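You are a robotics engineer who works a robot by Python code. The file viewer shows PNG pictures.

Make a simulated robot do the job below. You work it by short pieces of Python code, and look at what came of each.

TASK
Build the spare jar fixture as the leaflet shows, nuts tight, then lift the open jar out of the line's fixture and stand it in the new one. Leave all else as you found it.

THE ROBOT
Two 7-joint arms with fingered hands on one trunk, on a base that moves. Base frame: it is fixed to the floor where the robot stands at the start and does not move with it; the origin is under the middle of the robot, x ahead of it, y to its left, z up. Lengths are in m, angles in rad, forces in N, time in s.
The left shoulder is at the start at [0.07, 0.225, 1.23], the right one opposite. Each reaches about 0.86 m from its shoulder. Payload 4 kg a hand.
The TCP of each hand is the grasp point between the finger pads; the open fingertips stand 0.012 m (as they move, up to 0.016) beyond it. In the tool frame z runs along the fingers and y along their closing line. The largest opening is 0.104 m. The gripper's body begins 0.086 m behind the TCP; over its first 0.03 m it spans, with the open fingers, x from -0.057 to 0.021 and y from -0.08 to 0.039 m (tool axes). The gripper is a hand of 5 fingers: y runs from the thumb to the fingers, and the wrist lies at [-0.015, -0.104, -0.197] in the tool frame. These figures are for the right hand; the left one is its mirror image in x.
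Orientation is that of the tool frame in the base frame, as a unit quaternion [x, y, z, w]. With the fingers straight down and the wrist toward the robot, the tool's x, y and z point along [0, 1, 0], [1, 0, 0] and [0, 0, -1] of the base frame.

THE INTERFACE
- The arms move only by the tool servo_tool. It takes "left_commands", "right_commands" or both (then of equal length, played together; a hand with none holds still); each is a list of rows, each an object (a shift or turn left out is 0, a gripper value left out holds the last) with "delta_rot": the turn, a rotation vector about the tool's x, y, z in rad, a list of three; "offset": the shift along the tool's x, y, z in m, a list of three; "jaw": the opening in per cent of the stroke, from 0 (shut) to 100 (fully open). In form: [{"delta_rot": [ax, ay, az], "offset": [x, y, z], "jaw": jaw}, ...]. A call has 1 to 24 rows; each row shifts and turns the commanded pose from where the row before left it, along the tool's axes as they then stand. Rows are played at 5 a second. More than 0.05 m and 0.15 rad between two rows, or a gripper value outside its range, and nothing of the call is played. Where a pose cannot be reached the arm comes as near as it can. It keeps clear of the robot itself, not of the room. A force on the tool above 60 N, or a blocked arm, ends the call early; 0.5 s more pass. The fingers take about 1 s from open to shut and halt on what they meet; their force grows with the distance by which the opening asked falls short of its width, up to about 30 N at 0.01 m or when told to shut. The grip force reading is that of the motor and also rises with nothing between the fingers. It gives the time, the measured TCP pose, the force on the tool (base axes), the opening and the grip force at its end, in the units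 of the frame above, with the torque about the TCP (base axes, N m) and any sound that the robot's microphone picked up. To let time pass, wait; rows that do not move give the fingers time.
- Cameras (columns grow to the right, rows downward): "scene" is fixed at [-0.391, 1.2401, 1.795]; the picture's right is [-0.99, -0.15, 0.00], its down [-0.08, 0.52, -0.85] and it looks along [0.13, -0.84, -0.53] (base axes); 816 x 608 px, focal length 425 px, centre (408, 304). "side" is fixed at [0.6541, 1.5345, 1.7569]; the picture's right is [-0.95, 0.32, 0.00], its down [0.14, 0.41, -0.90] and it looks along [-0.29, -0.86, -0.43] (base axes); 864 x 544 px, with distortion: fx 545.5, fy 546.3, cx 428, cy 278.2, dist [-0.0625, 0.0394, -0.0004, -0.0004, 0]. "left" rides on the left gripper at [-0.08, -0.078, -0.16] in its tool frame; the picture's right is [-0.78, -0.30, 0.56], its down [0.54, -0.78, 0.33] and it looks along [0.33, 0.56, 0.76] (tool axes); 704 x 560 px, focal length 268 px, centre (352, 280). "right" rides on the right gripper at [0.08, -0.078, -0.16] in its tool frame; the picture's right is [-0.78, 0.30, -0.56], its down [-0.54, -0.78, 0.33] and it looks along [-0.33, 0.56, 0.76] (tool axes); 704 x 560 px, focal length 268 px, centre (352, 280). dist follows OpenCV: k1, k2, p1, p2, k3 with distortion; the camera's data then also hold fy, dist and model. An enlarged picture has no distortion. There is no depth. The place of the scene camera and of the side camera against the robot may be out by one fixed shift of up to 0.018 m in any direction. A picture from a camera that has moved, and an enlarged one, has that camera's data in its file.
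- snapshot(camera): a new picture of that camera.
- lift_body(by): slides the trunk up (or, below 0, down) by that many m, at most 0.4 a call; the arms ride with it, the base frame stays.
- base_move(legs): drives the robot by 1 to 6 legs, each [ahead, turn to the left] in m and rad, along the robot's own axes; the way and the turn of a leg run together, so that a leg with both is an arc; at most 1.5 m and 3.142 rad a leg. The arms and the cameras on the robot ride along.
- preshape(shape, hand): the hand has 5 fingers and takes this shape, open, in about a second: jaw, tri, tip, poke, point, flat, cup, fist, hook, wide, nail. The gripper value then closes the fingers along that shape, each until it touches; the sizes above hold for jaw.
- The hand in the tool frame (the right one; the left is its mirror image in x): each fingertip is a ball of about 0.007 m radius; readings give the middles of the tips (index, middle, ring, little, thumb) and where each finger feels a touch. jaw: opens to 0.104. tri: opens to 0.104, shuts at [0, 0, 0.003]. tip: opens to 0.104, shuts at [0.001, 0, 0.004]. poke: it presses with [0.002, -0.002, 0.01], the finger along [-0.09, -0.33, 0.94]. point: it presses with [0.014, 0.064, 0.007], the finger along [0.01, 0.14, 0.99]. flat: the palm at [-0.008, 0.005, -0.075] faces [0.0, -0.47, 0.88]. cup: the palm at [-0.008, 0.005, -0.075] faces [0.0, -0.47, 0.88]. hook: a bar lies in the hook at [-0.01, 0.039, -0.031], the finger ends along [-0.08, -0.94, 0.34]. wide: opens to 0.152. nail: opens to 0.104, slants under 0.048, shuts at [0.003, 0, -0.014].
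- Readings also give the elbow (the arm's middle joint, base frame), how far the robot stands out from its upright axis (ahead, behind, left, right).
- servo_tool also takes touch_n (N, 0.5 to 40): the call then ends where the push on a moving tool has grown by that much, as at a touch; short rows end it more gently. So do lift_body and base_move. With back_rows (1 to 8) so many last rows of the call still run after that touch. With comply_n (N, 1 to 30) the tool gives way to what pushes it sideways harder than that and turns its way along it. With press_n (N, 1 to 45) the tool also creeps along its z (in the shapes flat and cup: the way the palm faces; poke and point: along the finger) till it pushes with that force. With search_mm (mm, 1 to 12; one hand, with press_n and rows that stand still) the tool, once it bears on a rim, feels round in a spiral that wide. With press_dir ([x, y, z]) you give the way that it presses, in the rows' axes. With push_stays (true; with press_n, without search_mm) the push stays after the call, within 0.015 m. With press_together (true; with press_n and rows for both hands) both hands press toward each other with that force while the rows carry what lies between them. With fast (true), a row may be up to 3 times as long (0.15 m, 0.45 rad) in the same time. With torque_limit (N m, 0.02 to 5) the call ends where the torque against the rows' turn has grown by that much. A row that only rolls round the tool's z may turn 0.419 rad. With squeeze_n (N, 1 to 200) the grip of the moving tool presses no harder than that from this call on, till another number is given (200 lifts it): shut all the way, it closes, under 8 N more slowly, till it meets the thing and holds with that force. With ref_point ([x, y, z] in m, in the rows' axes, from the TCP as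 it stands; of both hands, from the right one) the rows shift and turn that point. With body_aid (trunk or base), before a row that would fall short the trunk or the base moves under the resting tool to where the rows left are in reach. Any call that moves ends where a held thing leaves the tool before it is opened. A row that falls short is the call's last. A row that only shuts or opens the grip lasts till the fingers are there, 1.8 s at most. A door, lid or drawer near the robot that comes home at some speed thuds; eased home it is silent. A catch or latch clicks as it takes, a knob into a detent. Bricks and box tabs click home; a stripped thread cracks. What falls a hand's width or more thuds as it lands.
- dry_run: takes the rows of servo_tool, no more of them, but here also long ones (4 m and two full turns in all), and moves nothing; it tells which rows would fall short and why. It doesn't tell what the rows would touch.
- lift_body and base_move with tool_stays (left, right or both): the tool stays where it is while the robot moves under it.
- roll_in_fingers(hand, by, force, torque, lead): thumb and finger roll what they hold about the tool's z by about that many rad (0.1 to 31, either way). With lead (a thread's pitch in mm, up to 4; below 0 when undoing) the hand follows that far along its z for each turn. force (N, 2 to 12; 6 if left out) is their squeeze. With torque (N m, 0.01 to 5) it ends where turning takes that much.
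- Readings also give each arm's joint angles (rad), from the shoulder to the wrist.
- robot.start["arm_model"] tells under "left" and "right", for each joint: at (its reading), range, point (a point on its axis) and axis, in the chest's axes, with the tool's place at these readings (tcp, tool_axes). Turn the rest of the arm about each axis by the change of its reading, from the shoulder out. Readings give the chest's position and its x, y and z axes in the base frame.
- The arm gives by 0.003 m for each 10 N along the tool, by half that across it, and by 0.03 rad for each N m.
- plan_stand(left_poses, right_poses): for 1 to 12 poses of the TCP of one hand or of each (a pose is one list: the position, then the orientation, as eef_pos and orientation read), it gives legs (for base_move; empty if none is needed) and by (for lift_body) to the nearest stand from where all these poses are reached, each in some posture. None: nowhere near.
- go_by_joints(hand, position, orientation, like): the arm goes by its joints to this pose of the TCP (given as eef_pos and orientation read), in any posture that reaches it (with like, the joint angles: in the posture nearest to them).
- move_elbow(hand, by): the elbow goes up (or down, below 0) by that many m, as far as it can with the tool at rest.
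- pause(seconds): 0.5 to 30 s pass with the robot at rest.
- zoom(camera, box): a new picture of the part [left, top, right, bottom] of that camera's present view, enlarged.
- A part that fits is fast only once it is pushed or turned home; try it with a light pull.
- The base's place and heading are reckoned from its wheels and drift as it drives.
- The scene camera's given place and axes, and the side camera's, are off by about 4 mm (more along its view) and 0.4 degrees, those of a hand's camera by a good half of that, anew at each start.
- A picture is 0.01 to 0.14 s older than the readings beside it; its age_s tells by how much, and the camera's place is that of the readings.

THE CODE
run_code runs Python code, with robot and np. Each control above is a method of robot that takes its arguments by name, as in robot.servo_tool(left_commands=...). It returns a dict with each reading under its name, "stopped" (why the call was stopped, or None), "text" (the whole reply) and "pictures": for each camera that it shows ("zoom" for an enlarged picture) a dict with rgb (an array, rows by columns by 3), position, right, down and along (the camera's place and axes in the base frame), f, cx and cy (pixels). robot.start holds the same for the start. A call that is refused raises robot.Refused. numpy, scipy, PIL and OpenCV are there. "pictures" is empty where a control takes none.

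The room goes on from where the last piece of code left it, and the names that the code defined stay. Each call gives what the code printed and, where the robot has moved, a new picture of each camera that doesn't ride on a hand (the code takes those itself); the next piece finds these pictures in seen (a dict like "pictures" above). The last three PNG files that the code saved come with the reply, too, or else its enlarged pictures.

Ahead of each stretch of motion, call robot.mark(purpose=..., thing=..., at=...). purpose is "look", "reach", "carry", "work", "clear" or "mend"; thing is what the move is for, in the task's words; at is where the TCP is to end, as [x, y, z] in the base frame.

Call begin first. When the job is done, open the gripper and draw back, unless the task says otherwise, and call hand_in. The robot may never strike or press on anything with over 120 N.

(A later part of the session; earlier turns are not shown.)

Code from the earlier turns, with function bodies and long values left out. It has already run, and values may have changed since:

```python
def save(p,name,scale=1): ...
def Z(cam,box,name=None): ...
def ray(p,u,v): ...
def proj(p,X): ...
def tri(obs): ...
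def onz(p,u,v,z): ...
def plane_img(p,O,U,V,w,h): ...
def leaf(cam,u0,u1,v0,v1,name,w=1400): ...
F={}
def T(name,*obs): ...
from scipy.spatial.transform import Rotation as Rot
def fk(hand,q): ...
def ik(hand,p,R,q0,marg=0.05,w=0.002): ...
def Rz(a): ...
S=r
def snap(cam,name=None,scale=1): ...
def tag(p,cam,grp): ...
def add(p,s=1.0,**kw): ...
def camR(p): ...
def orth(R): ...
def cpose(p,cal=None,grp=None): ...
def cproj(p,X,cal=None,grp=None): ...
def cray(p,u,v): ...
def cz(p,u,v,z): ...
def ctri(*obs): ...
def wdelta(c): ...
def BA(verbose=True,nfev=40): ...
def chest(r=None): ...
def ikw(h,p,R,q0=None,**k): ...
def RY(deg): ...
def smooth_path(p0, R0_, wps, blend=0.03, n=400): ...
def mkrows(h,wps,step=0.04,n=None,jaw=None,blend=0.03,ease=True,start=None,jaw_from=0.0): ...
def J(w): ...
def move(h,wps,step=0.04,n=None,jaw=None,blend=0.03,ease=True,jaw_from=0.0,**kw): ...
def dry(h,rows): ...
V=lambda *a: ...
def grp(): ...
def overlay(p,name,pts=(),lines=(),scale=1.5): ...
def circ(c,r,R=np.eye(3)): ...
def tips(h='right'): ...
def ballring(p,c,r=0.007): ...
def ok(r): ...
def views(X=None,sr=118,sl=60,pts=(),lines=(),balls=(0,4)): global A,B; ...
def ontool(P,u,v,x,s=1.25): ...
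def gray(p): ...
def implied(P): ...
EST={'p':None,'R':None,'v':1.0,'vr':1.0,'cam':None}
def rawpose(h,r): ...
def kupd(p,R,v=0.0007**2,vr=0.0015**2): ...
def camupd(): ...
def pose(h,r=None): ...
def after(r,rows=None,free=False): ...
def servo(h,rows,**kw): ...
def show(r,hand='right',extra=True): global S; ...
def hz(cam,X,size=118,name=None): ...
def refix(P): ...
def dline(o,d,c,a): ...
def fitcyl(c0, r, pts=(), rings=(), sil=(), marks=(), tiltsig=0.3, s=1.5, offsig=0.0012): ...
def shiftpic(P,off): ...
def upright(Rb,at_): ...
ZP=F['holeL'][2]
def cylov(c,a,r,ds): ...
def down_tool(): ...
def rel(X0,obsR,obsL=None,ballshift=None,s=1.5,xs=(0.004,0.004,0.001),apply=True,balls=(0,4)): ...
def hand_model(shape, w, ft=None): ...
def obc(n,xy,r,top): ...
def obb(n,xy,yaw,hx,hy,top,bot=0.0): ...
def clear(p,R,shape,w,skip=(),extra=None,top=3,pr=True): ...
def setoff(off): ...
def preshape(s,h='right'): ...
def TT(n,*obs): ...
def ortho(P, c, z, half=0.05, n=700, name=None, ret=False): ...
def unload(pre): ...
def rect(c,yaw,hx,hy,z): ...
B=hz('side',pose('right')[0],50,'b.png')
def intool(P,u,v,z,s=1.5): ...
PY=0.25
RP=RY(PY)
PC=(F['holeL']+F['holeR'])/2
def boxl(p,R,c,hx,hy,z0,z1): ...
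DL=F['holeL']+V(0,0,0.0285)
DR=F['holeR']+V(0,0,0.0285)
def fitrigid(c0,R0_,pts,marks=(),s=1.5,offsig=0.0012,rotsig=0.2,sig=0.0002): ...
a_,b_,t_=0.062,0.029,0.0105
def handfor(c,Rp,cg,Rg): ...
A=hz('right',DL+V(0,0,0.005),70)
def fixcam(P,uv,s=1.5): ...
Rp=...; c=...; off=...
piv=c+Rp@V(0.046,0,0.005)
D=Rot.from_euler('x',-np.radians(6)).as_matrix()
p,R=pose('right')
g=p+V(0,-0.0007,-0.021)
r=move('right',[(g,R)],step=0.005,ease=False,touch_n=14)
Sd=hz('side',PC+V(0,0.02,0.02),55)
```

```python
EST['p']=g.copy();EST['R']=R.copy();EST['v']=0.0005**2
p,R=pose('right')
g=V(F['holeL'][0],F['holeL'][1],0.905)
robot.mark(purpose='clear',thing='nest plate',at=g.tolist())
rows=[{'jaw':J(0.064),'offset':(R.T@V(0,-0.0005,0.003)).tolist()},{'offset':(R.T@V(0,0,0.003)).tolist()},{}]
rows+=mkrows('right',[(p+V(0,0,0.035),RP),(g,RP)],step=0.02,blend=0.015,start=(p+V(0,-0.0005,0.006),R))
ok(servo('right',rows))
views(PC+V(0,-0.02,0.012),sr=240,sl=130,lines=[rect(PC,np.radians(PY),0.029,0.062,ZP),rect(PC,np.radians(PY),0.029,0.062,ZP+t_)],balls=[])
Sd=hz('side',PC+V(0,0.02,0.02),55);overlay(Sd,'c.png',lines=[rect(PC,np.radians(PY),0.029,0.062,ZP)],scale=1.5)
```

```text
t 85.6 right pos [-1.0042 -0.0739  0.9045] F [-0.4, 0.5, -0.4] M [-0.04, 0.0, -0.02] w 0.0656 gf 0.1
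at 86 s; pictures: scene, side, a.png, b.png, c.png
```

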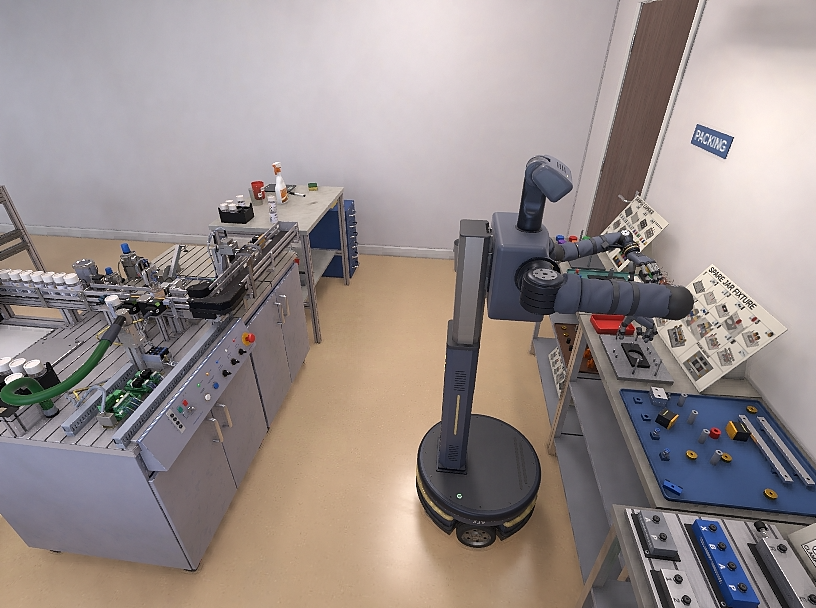

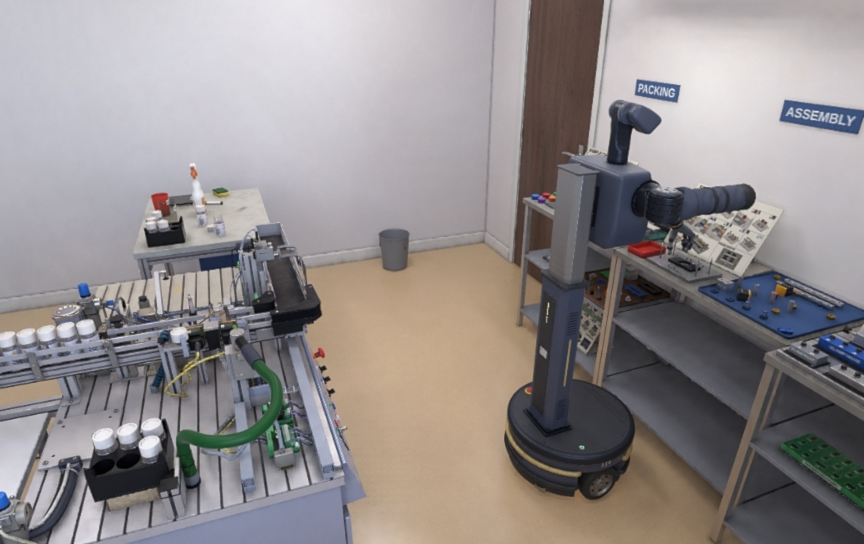

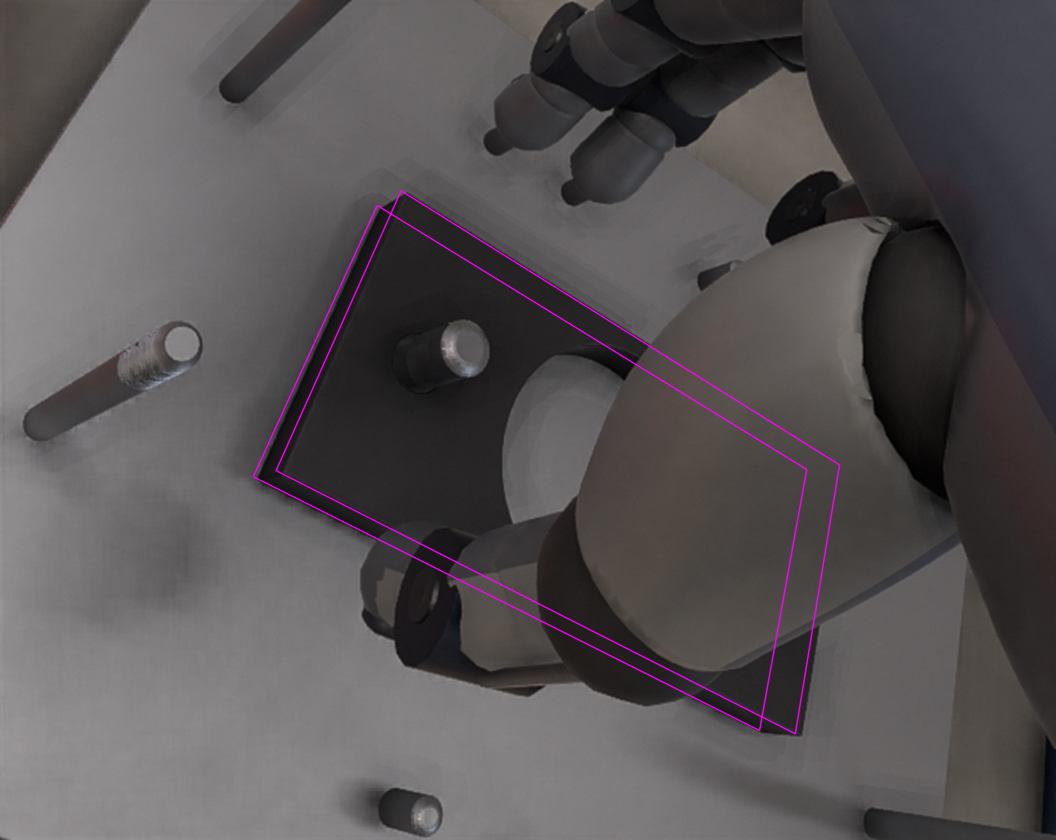

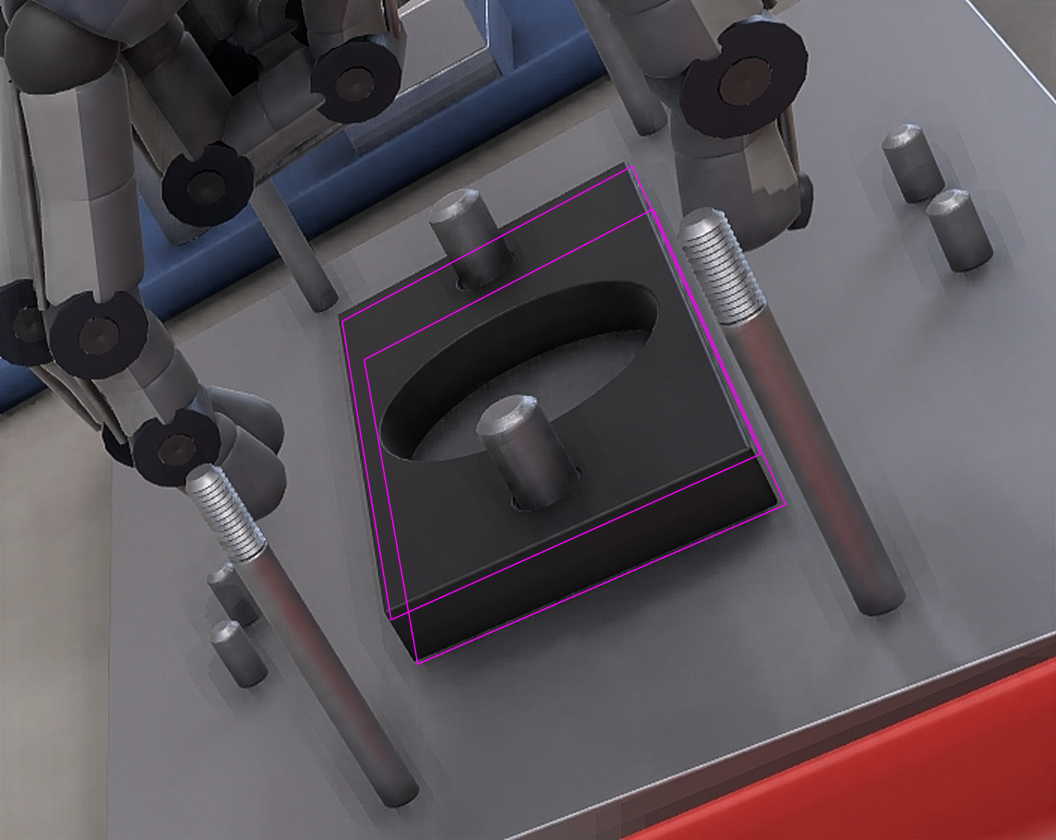

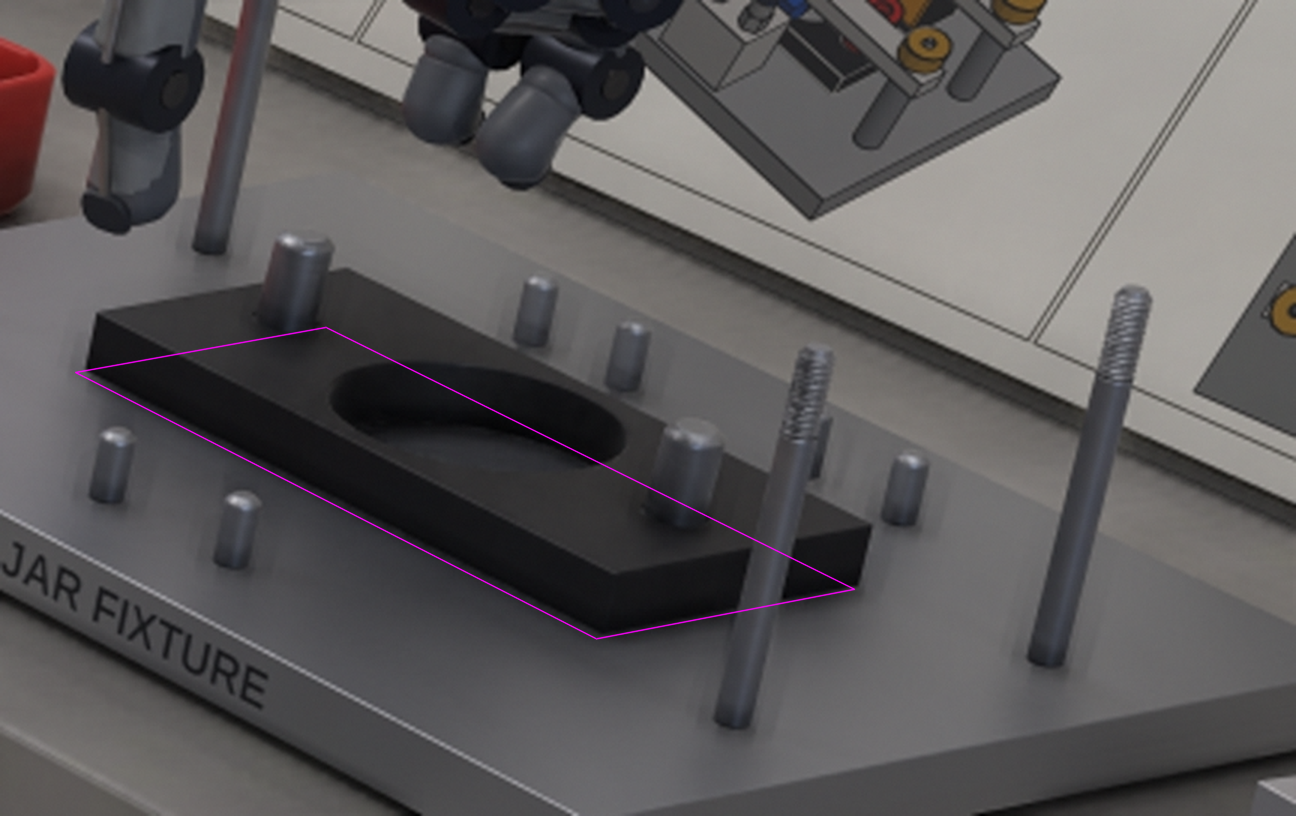

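```python
g=V(F['holeL'][0],F['holeL'][1]+0.001,ZP+0.011+0.0115+0.002)
robot.mark(purpose='work',thing='nest plate',at=g.tolist())
p,R=pose('right')
rows=[{'jaw':J(0.026),'offset':[0,0,0.002]},{'offset':[0,0,0.003]}]+mkrows('right',[(g,RP)],step=0.008,start=(p-V(0,0,0.005),R))
ok(servo('right',rows));pre=pose('right')
r=servo('right',[{}]*7,press_n=25);print(r['right_ft_force'],r['right_fingertips'],pre[0][2]-pose('right')[0][2])
views(PC+V(0,-0.02,0.012),sr=240,sl=130,lines=[rect(PC,np.radians(PY),0.029,0.062,ZP),rect(PC,np.radians(PY),0.029,0.062,ZP+t_)],balls=[])
Sd=hz('side',PC+V(0,0.02,0.02),55);overlay(Sd,'c.png',lines=[rect(PC,np.radians(PY),0.029,0.062,ZP)],scale=1.5)
```

```text
t 87.3 right pos [-1.0052 -0.0719  0.8812] F [0.0, -0.8, -0.9] M [0.0, -0.03, 0.02] w 0.0272 gf 0.0
t 89.3 right pos [-1.0037 -0.0733  0.8792] F [3.11, 1.1, 20.59] M [-0.06, -0.49, 0.05] w 0.0238 gf 1.1
  | right_touch: [[0.009, 0.0158, 0.0118], [-0.0133, 0.015, 0.0112], -, -, [0.0017, -0.0214, 0.0123]]
[4.5, 1.2, 24.5] [[0.0082, 0.0159, 0.0024], [-0.0081, 0.0185, 0.0031], [-0.0251, -0.0053, -0.0601], [-0.0365, -0.0078, -0.0664], [-0.0018, -0.0182, 0.0015]] 0.001982257380285124
at 89 s; pictures: scene, side, a.png, b.png, c.png
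```

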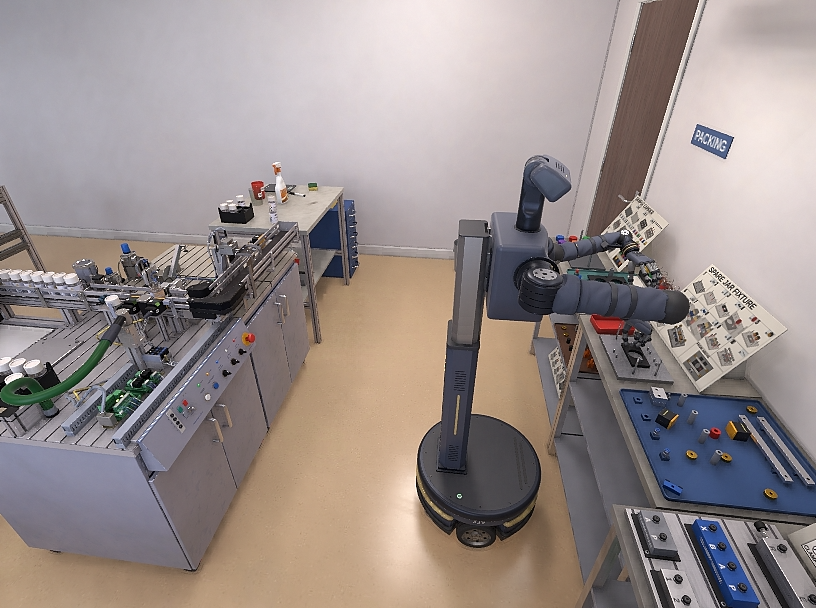

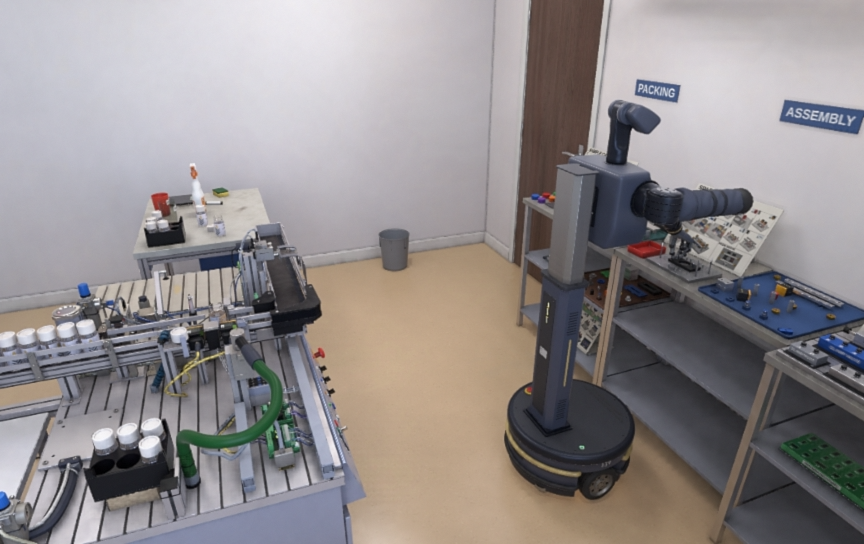

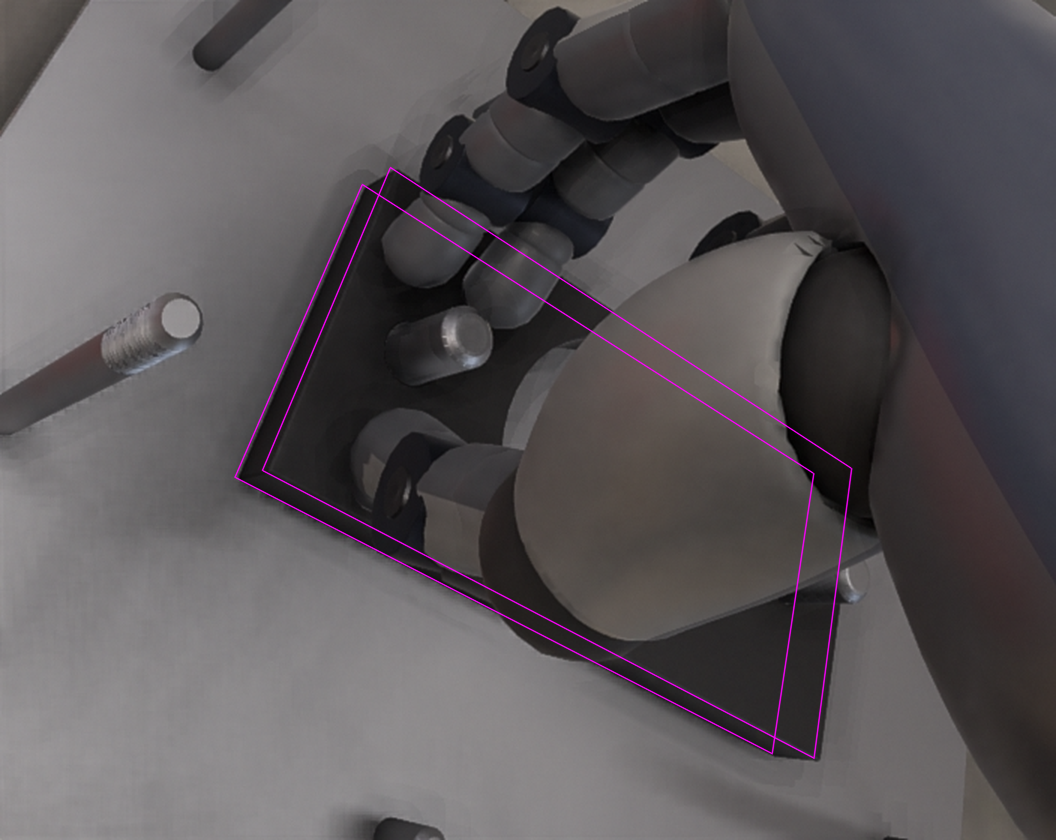

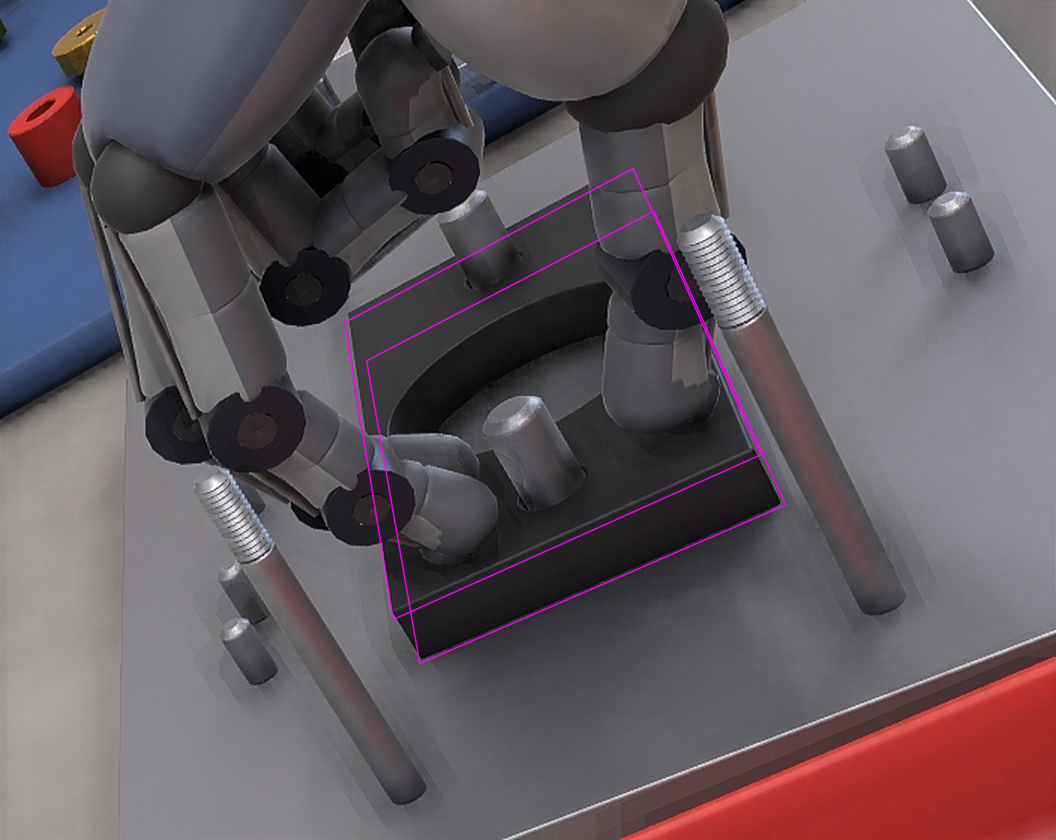

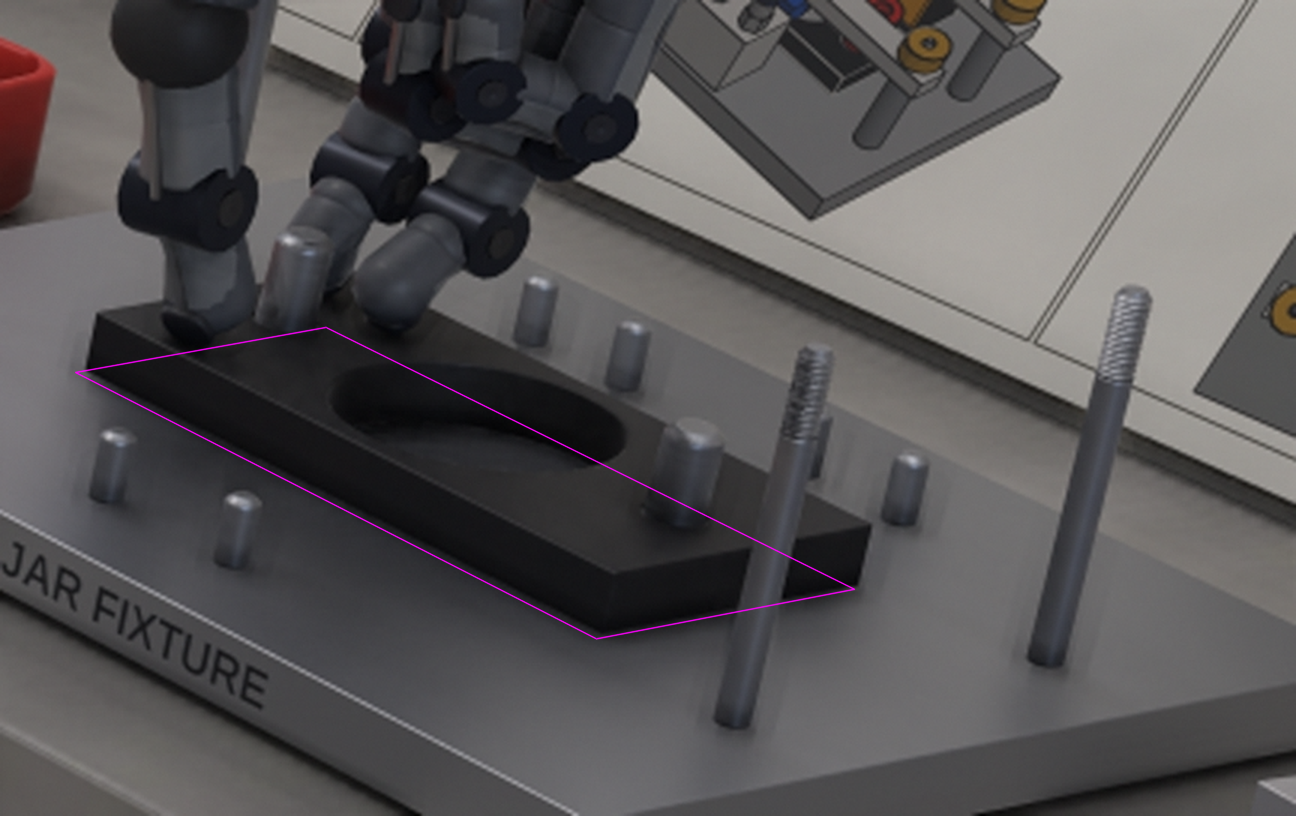

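```python
unload(pre)
obb('nest',PC,np.radians(PY),0.029,0.062,ZP+0.011)
gR=V(F['red'][0],F['red'][1],0.863)
for y in (0,-20,-40,20): print(y,end=' ');clear(gR,RY(y),'tri',0.012+0.007+0.005,skip=('red',))
p,R=pose('right')
g=gR+V(0,0,0.032)
robot.mark(purpose='reach',thing='red stop',at=gR.tolist())
Rr=RY(-20)
rows=mkrows('right',[(V(p[0],p[1],0.955),RP),(V(-1.04,0.13,0.955),RY(-10)),(V(g[0],g[1],0.945),Rr),(g,Rr)],step=0.045,blend=0.03,jaw=J(0.034),jaw_from=0.25)
ok(servo('right',rows))
views(F['red']+V(0,0,0.005),sr=150,sl=60,lines=cylov(F['red'],V(0,0,-1),0.012,(0,0.02))+[circ(F['red'],0.0055)],balls=[0,1,4])
```

```text
0 [(np.float64(4.6), 'head2', [0.008, 0.033, -0.017]), (np.float64(11.4), 'sp3', [0.0, -0.035, -0.03]), (np.float64(27.9), 'sp2', [0.0, -0.035, -0.03])]
-20 [(np.float64(3.8), 'head2', [0.008, 0.033, -0.017]), (np.float64(17.0), 'sp2', [0.0, -0.035, -0.03]), (np.float64(21.7), 'sp3', [-0.038, -0.009, -0.051])]
-40 [(np.float64(7.8), 'head2', [0.008, 0.033, -0.017]), (np.float64(11.0), 'sp2', [0.0, -0.035, -0.03]), (np.float64(16.8), 'sp3', [-0.04, -0.001, -0.048])]
20 [(np.float64(2.0), 'sp3', [0.0, -0.035, -0.03]), (np.float64(3.6), 'head2', [-0.009, 0.033, -0.017]), (np.float64(39.8), 'sp2', [0.0, -0.033, -0.018])]
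t 92.6 right pos [-1.1188  0.3056  0.8986] F [0.4, -1.0, -0.2] M [0.05, -0.03, -0.03] w 0.0336 gf 0.0
at 93 s; pictures: scene, side, a.png, b.png
```

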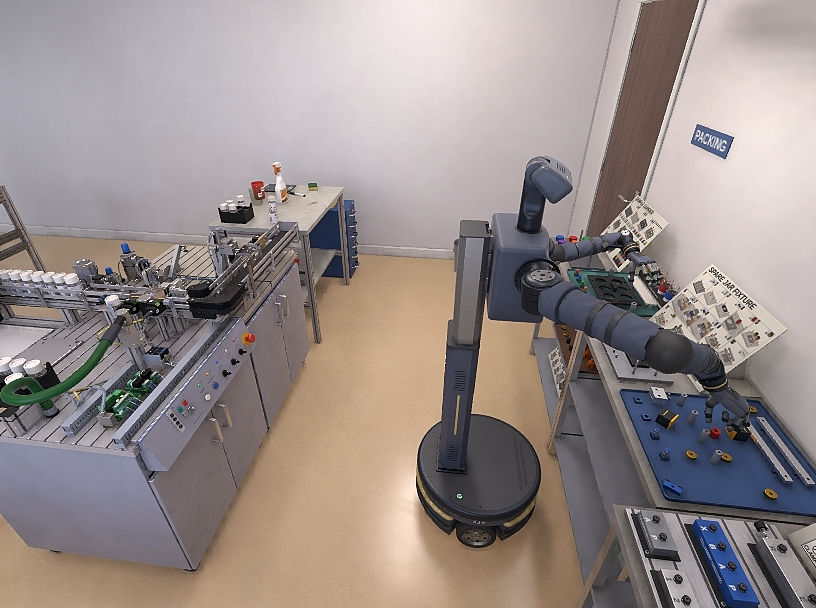

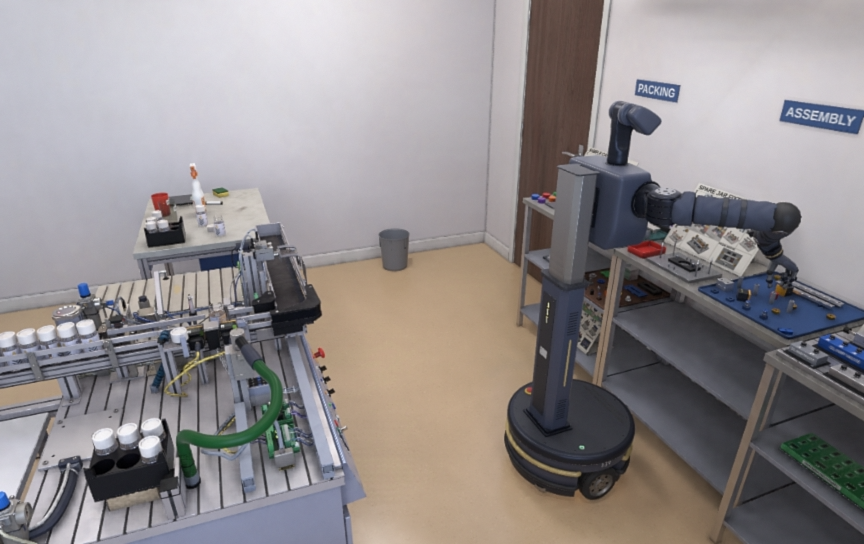

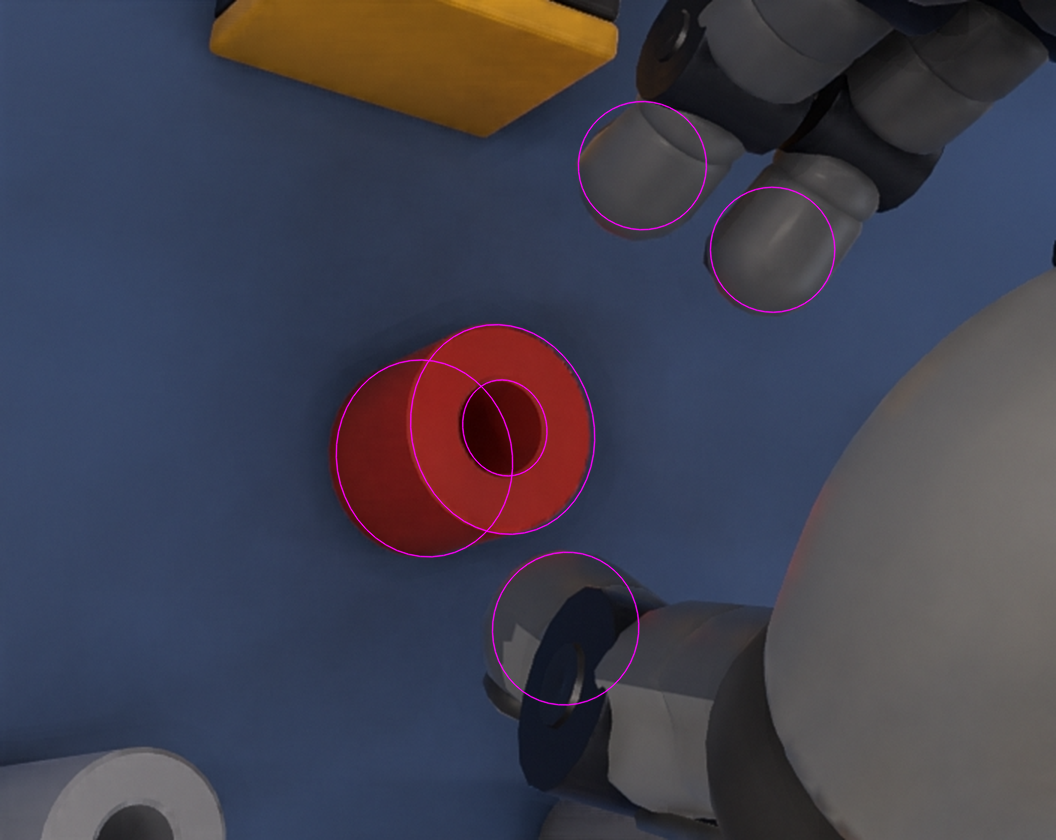

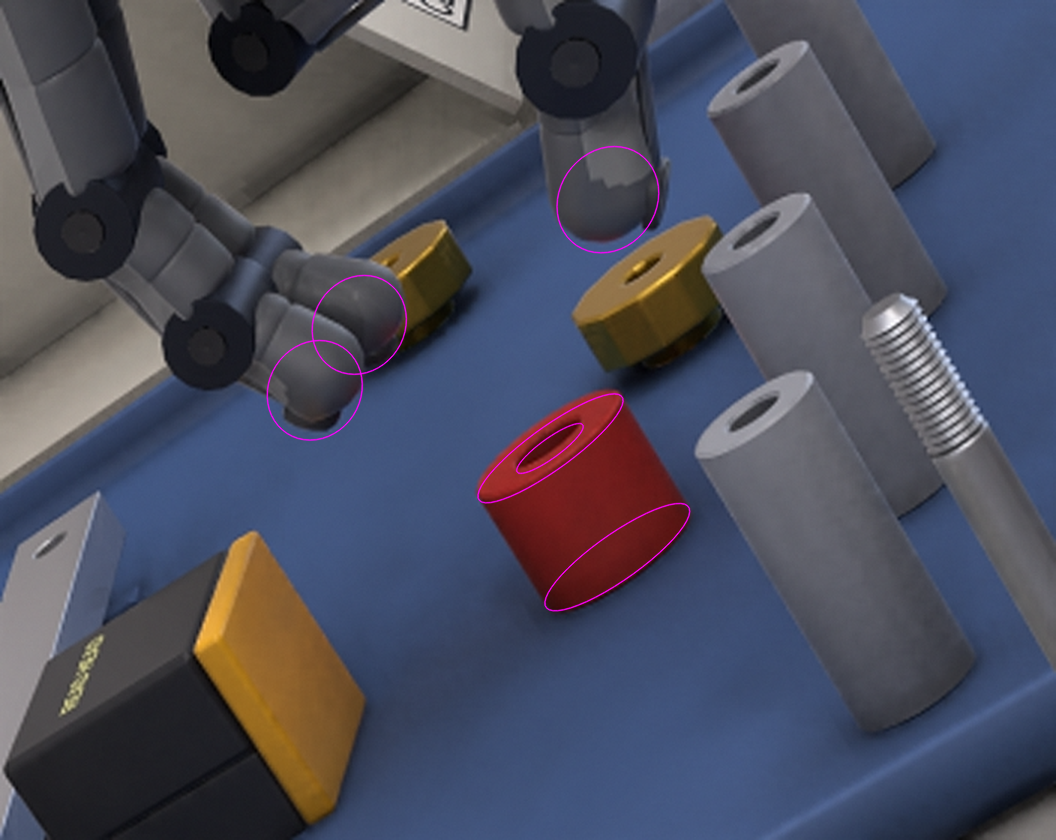

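```python
X=rel(F['red'],(501,427),(550,448),(-6,-10),balls=(0,1,4));EST['v']=0.0002**2
Rr=RY(-30)
g=X-Rr@V(0,0.0005,-0.0035)
ok(move('right',[(g,Rr)],step=0.014))
ok(servo('right',[{'jaw':0}],squeeze_n=12));print(S['right_fingertips'],S['right_touch'] if 'right_touch' in S else '')
ct=V(0,0.0005,-0.0035)
DR=F['holeR']+V(0,0,0.0293)
g=DR+V(0,0,0.004+0.020)-RP@ct
clear(g-V(0,0,0.024),RP,'tri',0.024,skip=('dowR','nest'))
p,R=pose('right')
robot.mark(purpose='carry',thing='red stop',at=(g-V(0,0,0.022)).tolist())
ok(move('right',[(V(p[0],p[1],0.935),R),(V(-1.05,0.17,0.965),RY(-15)),(V(g[0],g[1],0.965),RP),(g,RP)],step=0.042,blend=0.03))
p,R=pose('right')
views(p+R@V(0,0,0.02),sr=130,sl=80,lines=cylov(p+R@ct,R@V(0,0,1),0.012,(0,0.02))+[circ(DR-V(0,0,0.0015),0.005)],pts=[DR],balls=[])
```

```text
X [-1.1209  0.3051  0.8672] dX mm [-0.1  0.6 -0.2] off mm [0.2 0.2 1.5] X in tool [0.0016 0.0017 0.0329]
t 94.2 right pos [-1.1205  0.3058  0.8605] F [0.0, -0.5, -0.4] M [0.01, 0.01, 0.01] w 0.0336 gf 0.0
  err mm [-0.1  1.  -3.2] deg [-0.22 -0.07  0.16]
t 95.7 right pos [-1.1205  0.3058  0.8605] F [-0.15, 0.27, 0.04] M [-0.02, 0.02, 0.01] w 0.0187 gf 11.8
  | right_touch: [[0.0069, 0.0098, 0.004], [-0.0068, 0.0104, 0.0037], -, -, [0.001, -0.0116, 0.0017]]
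[[0.0086, 0.014, 0.0031], [-0.0085, 0.015, 0.0035], [-0.0253, -0.0063, -0.06], [-0.0359, -0.0084, -0.0648], [-0.0002, -0.0162, 0.0021]] [[0.0069, 0.0098, 0.004], [-0.0068, 0.0104, 0.0037], None, None, [0.001, -0.0116, 0.0017]]
[(np.float64(12.5), 'studBR', [-0.043, 0.014, -0.051]), (np.float64(18.5), 'studFR', [-0.038, -0.009, -0.051]), (np.float64(23.4), 'pinH4', [0.008, 0.028, -0.003])]
t 98.8 right pos [-1.0044  0.0177  0.9053] F [-0.1, 0.0, 0.5] M [0.0, 0.0, -0.01] w 0.017 gf 11.9
  | right_touch: [[0.0064, 0.0111, 0.0037], [-0.006, 0.0115, 0.0027], -, -, [-0.0009, -0.0121, 0.0028]]
  err mm [ 0.1 -0.8 -1.2] deg [ 0.06 -0.12 -0.16]
at 99 s; pictures: scene, side, a.png, b.png
```

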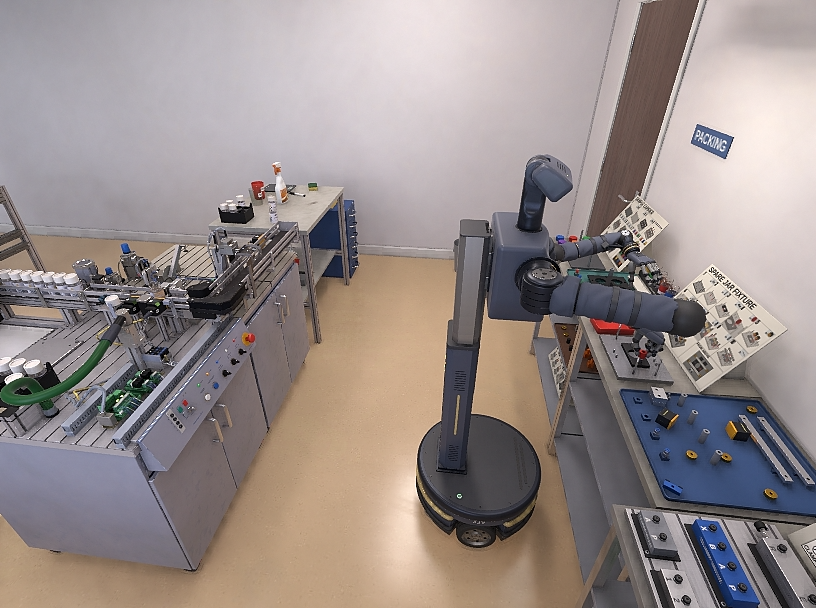

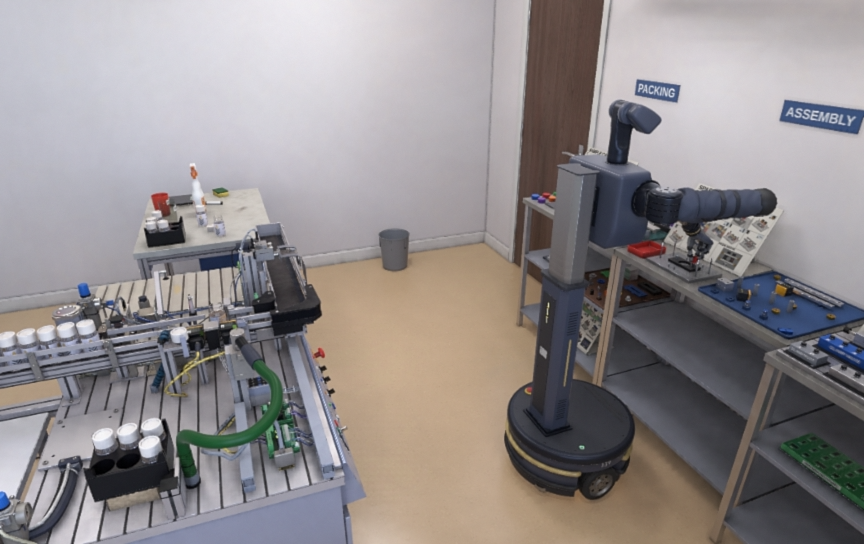

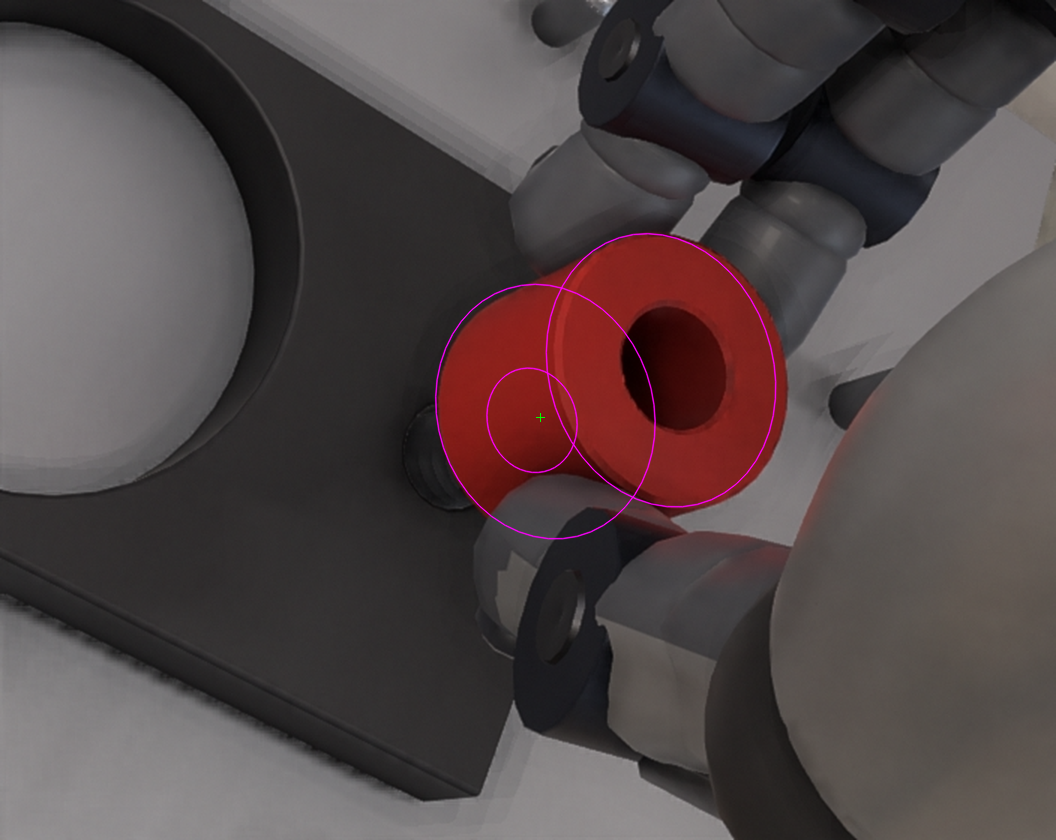

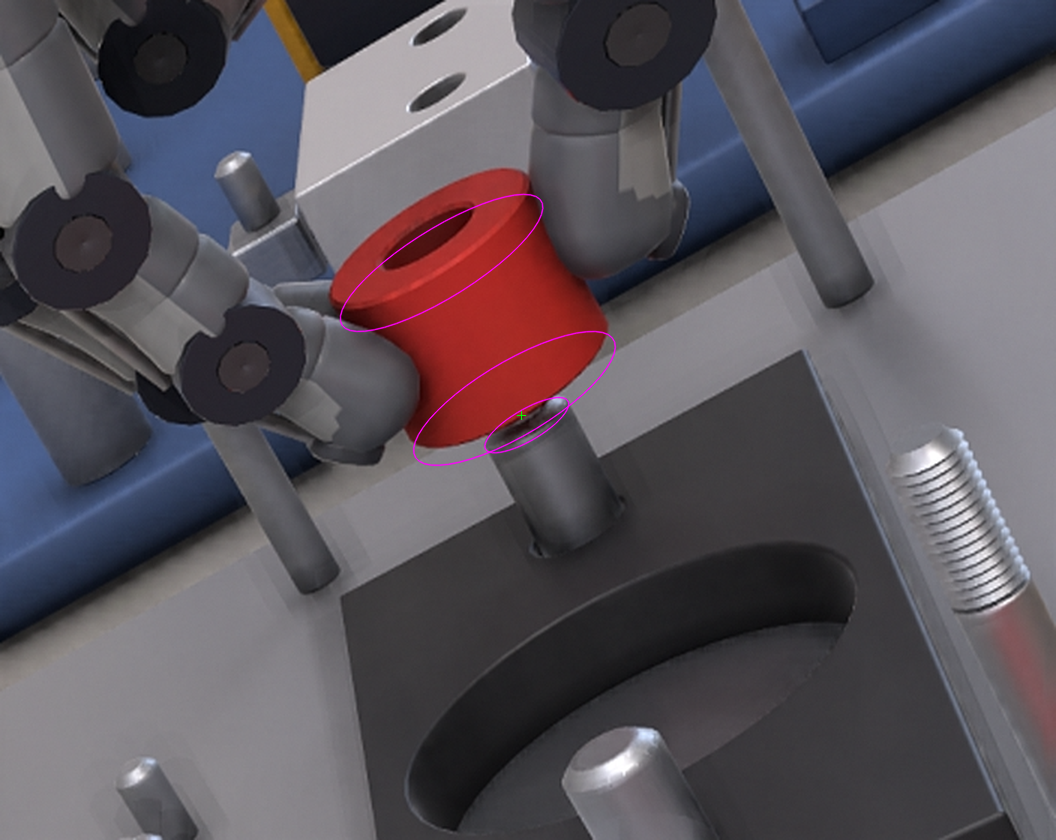

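```python
c,a,off=fitcyl(p+R@ct,0.012,pts=[(A,675,368,0),(B,428,236,0)],
 rings=[(A,440,400,(0.0205,),0.012),(A,455,335,(0.0205,),0.012),(A,470,495,(0.0205,),0.012),(B,440,447,(0.0205,),0.012),(B,520,415,(0.0205,),0.012),(B,590,365,(0.0205,),0.012)],
 sil=[(B,333,305),(B,408,432),(B,607,320),(B,555,240),(A,560,268),(A,500,295),(A,690,510)],marks=[(A,450,456,F['holeR']+V(0,0.0003,0.011))])
print('bottom-dowel',c+0.0205*a-DR)
```

```text
top [-1.0047  0.0171  0.9126] axis [ 0.0098 -0.0006 -1.    ] tilt deg 0.56 off [-0.0002 -0.0006  0.0016] dd 0.0006 res mm [-0.11 -0.18 -0.04  0.13 -0.03 -0.12  0.08  0.13  0.02  0.12 -0.11 -0.    0.06  0.13 -0.22 -0.08 -0.35  0.02 -0.8  -0.05  0.   -0.02]
bottom-dowel [ 0.0004 -0.0013  0.006 ]
at 99 s; pictures: none, as the robot has not moved
```

```python
setoff(off)
p,R=pose('right');ct,at_=R.T@(c-p),R.T@a
Rg=upright(R,at_);bt=ct+0.0205*at_
g=DR+V(0,0.0003,0)-Rg@bt
robot.mark(purpose='work',thing='red stop',at=(g-V(0,0,0.018)).tolist())
r=move('right',[(g+V(0,0,0.003),Rg),(g-V(0,0,0.024),Rg)],step=0.005,blend=0.002,touch_n=9,ease=False)
p,R=pose('right');print('over seat',(p+R@bt)[2]-ZP-0.011,r['right_ft_force'])
views(DR,sr=130,sl=80,lines=cylov(F['holeR']+V(0,0,0.0315),V(0,0,-1),0.012,(0,0.0205)),balls=[])
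```

```text
t 101.1 right pos [-1.0068  0.0175  0.8828] F [1.5, -0.5, 2.7] M [0.05, 0.0, 0.02] w 0.0181 gf 11.9
  | right_touch: [[0.0062, 0.0098, 0.0047], [-0.0066, 0.0105, 0.0034], -, -, [0.0006, -0.0106, 0.0023]]
  | stopped in row 7 (right hand): the force on the tool changed by as much as was asked; the commanded pose now lies on the row's line, as far along as the tool got
  err mm [-1.9 -1.2  5.9] deg [-0.14 -0.06  0.01]
over seat 0.00019072859641612247 [1.5, -0.5, 2.7]
at 101 s; pictures: scene, side, a.png, b.png
```

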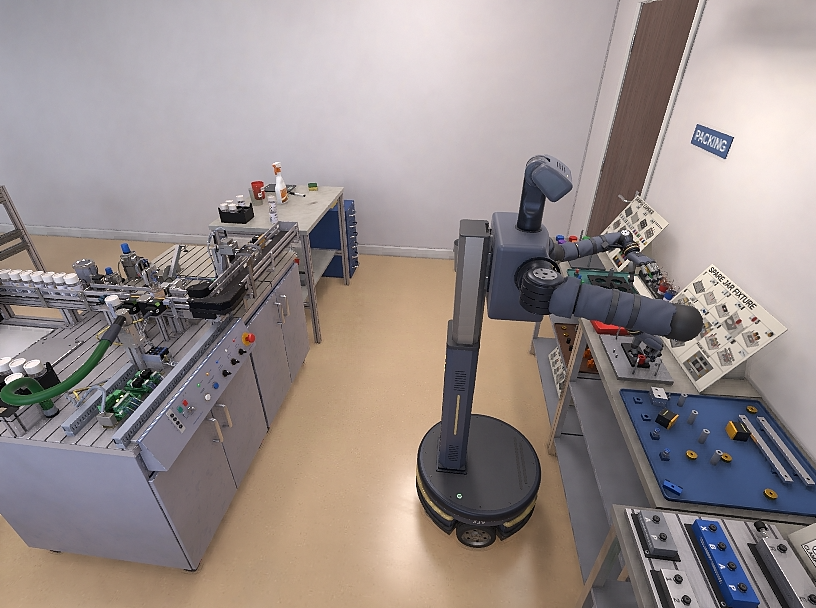

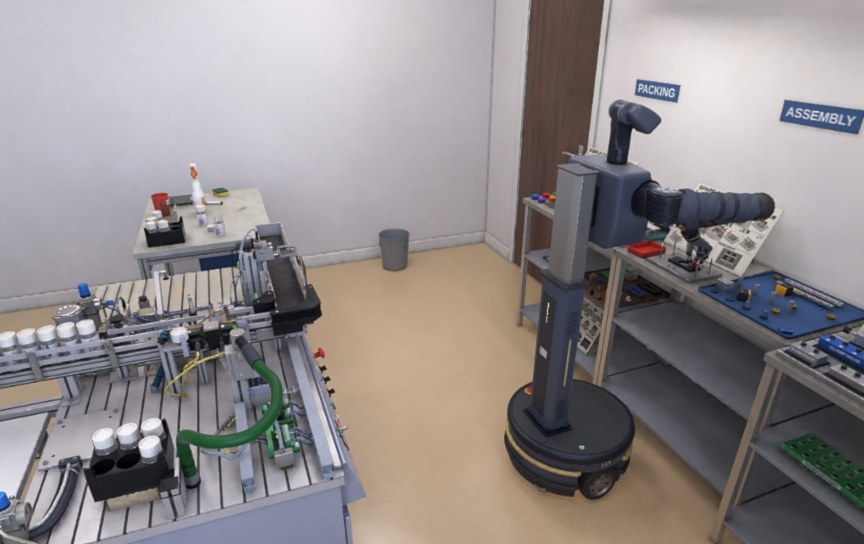

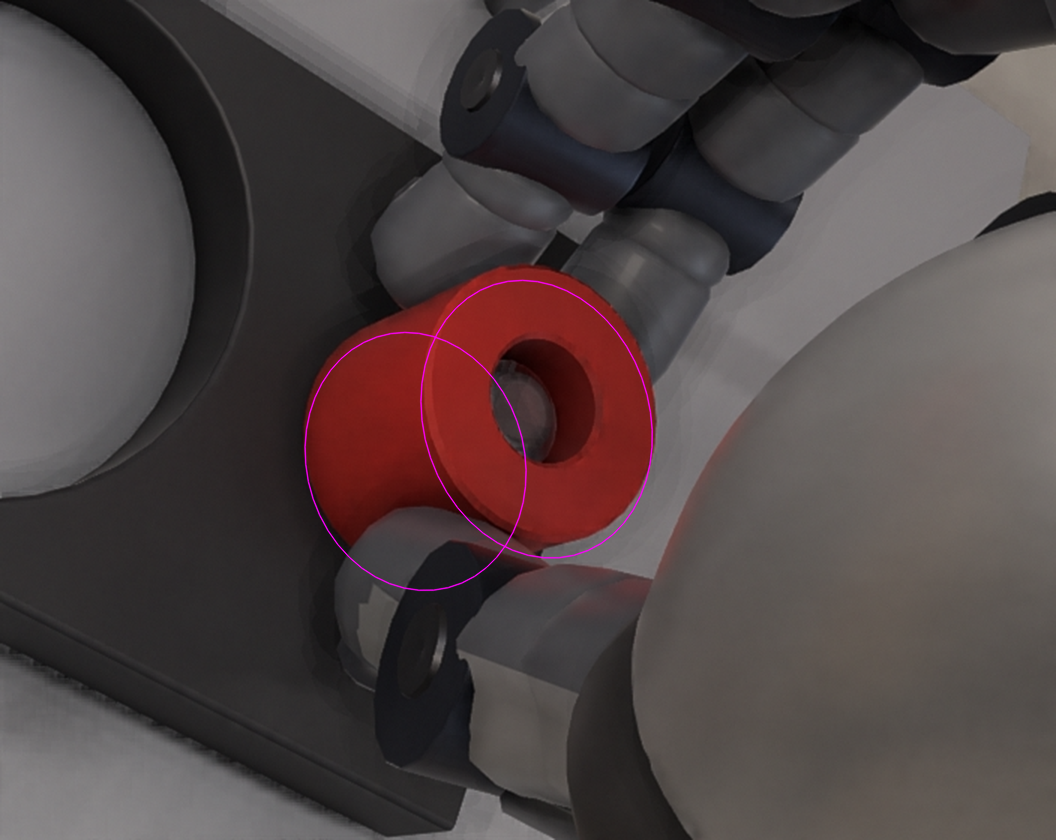

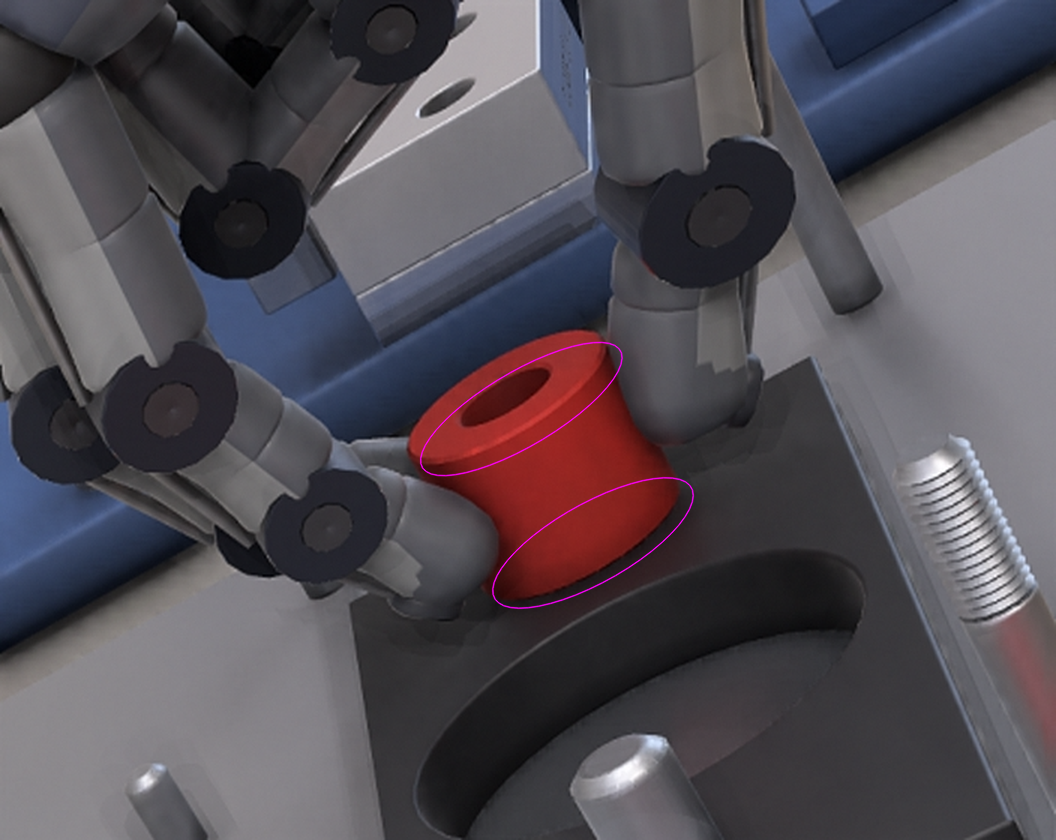

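```python
pre=pose('right')
r=servo('right',[{}]*6,press_n=18,press_dir=down_tool(),squeeze_n=18);print(r['right_ft_force'],pre[0][2]-pose('right')[0][2])
views(DR,sr=130,sl=80,lines=cylov(F['holeR']+V(0,0,0.0315),V(0,0,-1),0.012,(0,0.0205)),balls=[])
```

```text
t 102.4 right pos [-1.0064  0.0189  0.8808] F [1.94, 2.26, 14.23] M [0.02, 0.03, -0.01] w 0.0174 gf 18.0
  | right_touch: [[0.0056, 0.0098, 0.0022], [-0.0064, 0.0105, 0.0042], -, -, [0.0001, -0.0117, 0.0019]]
[2.8, 1.9, 18.0] 0.001977524862393887
at 102 s; pictures: scene, side, a.png, b.png
```

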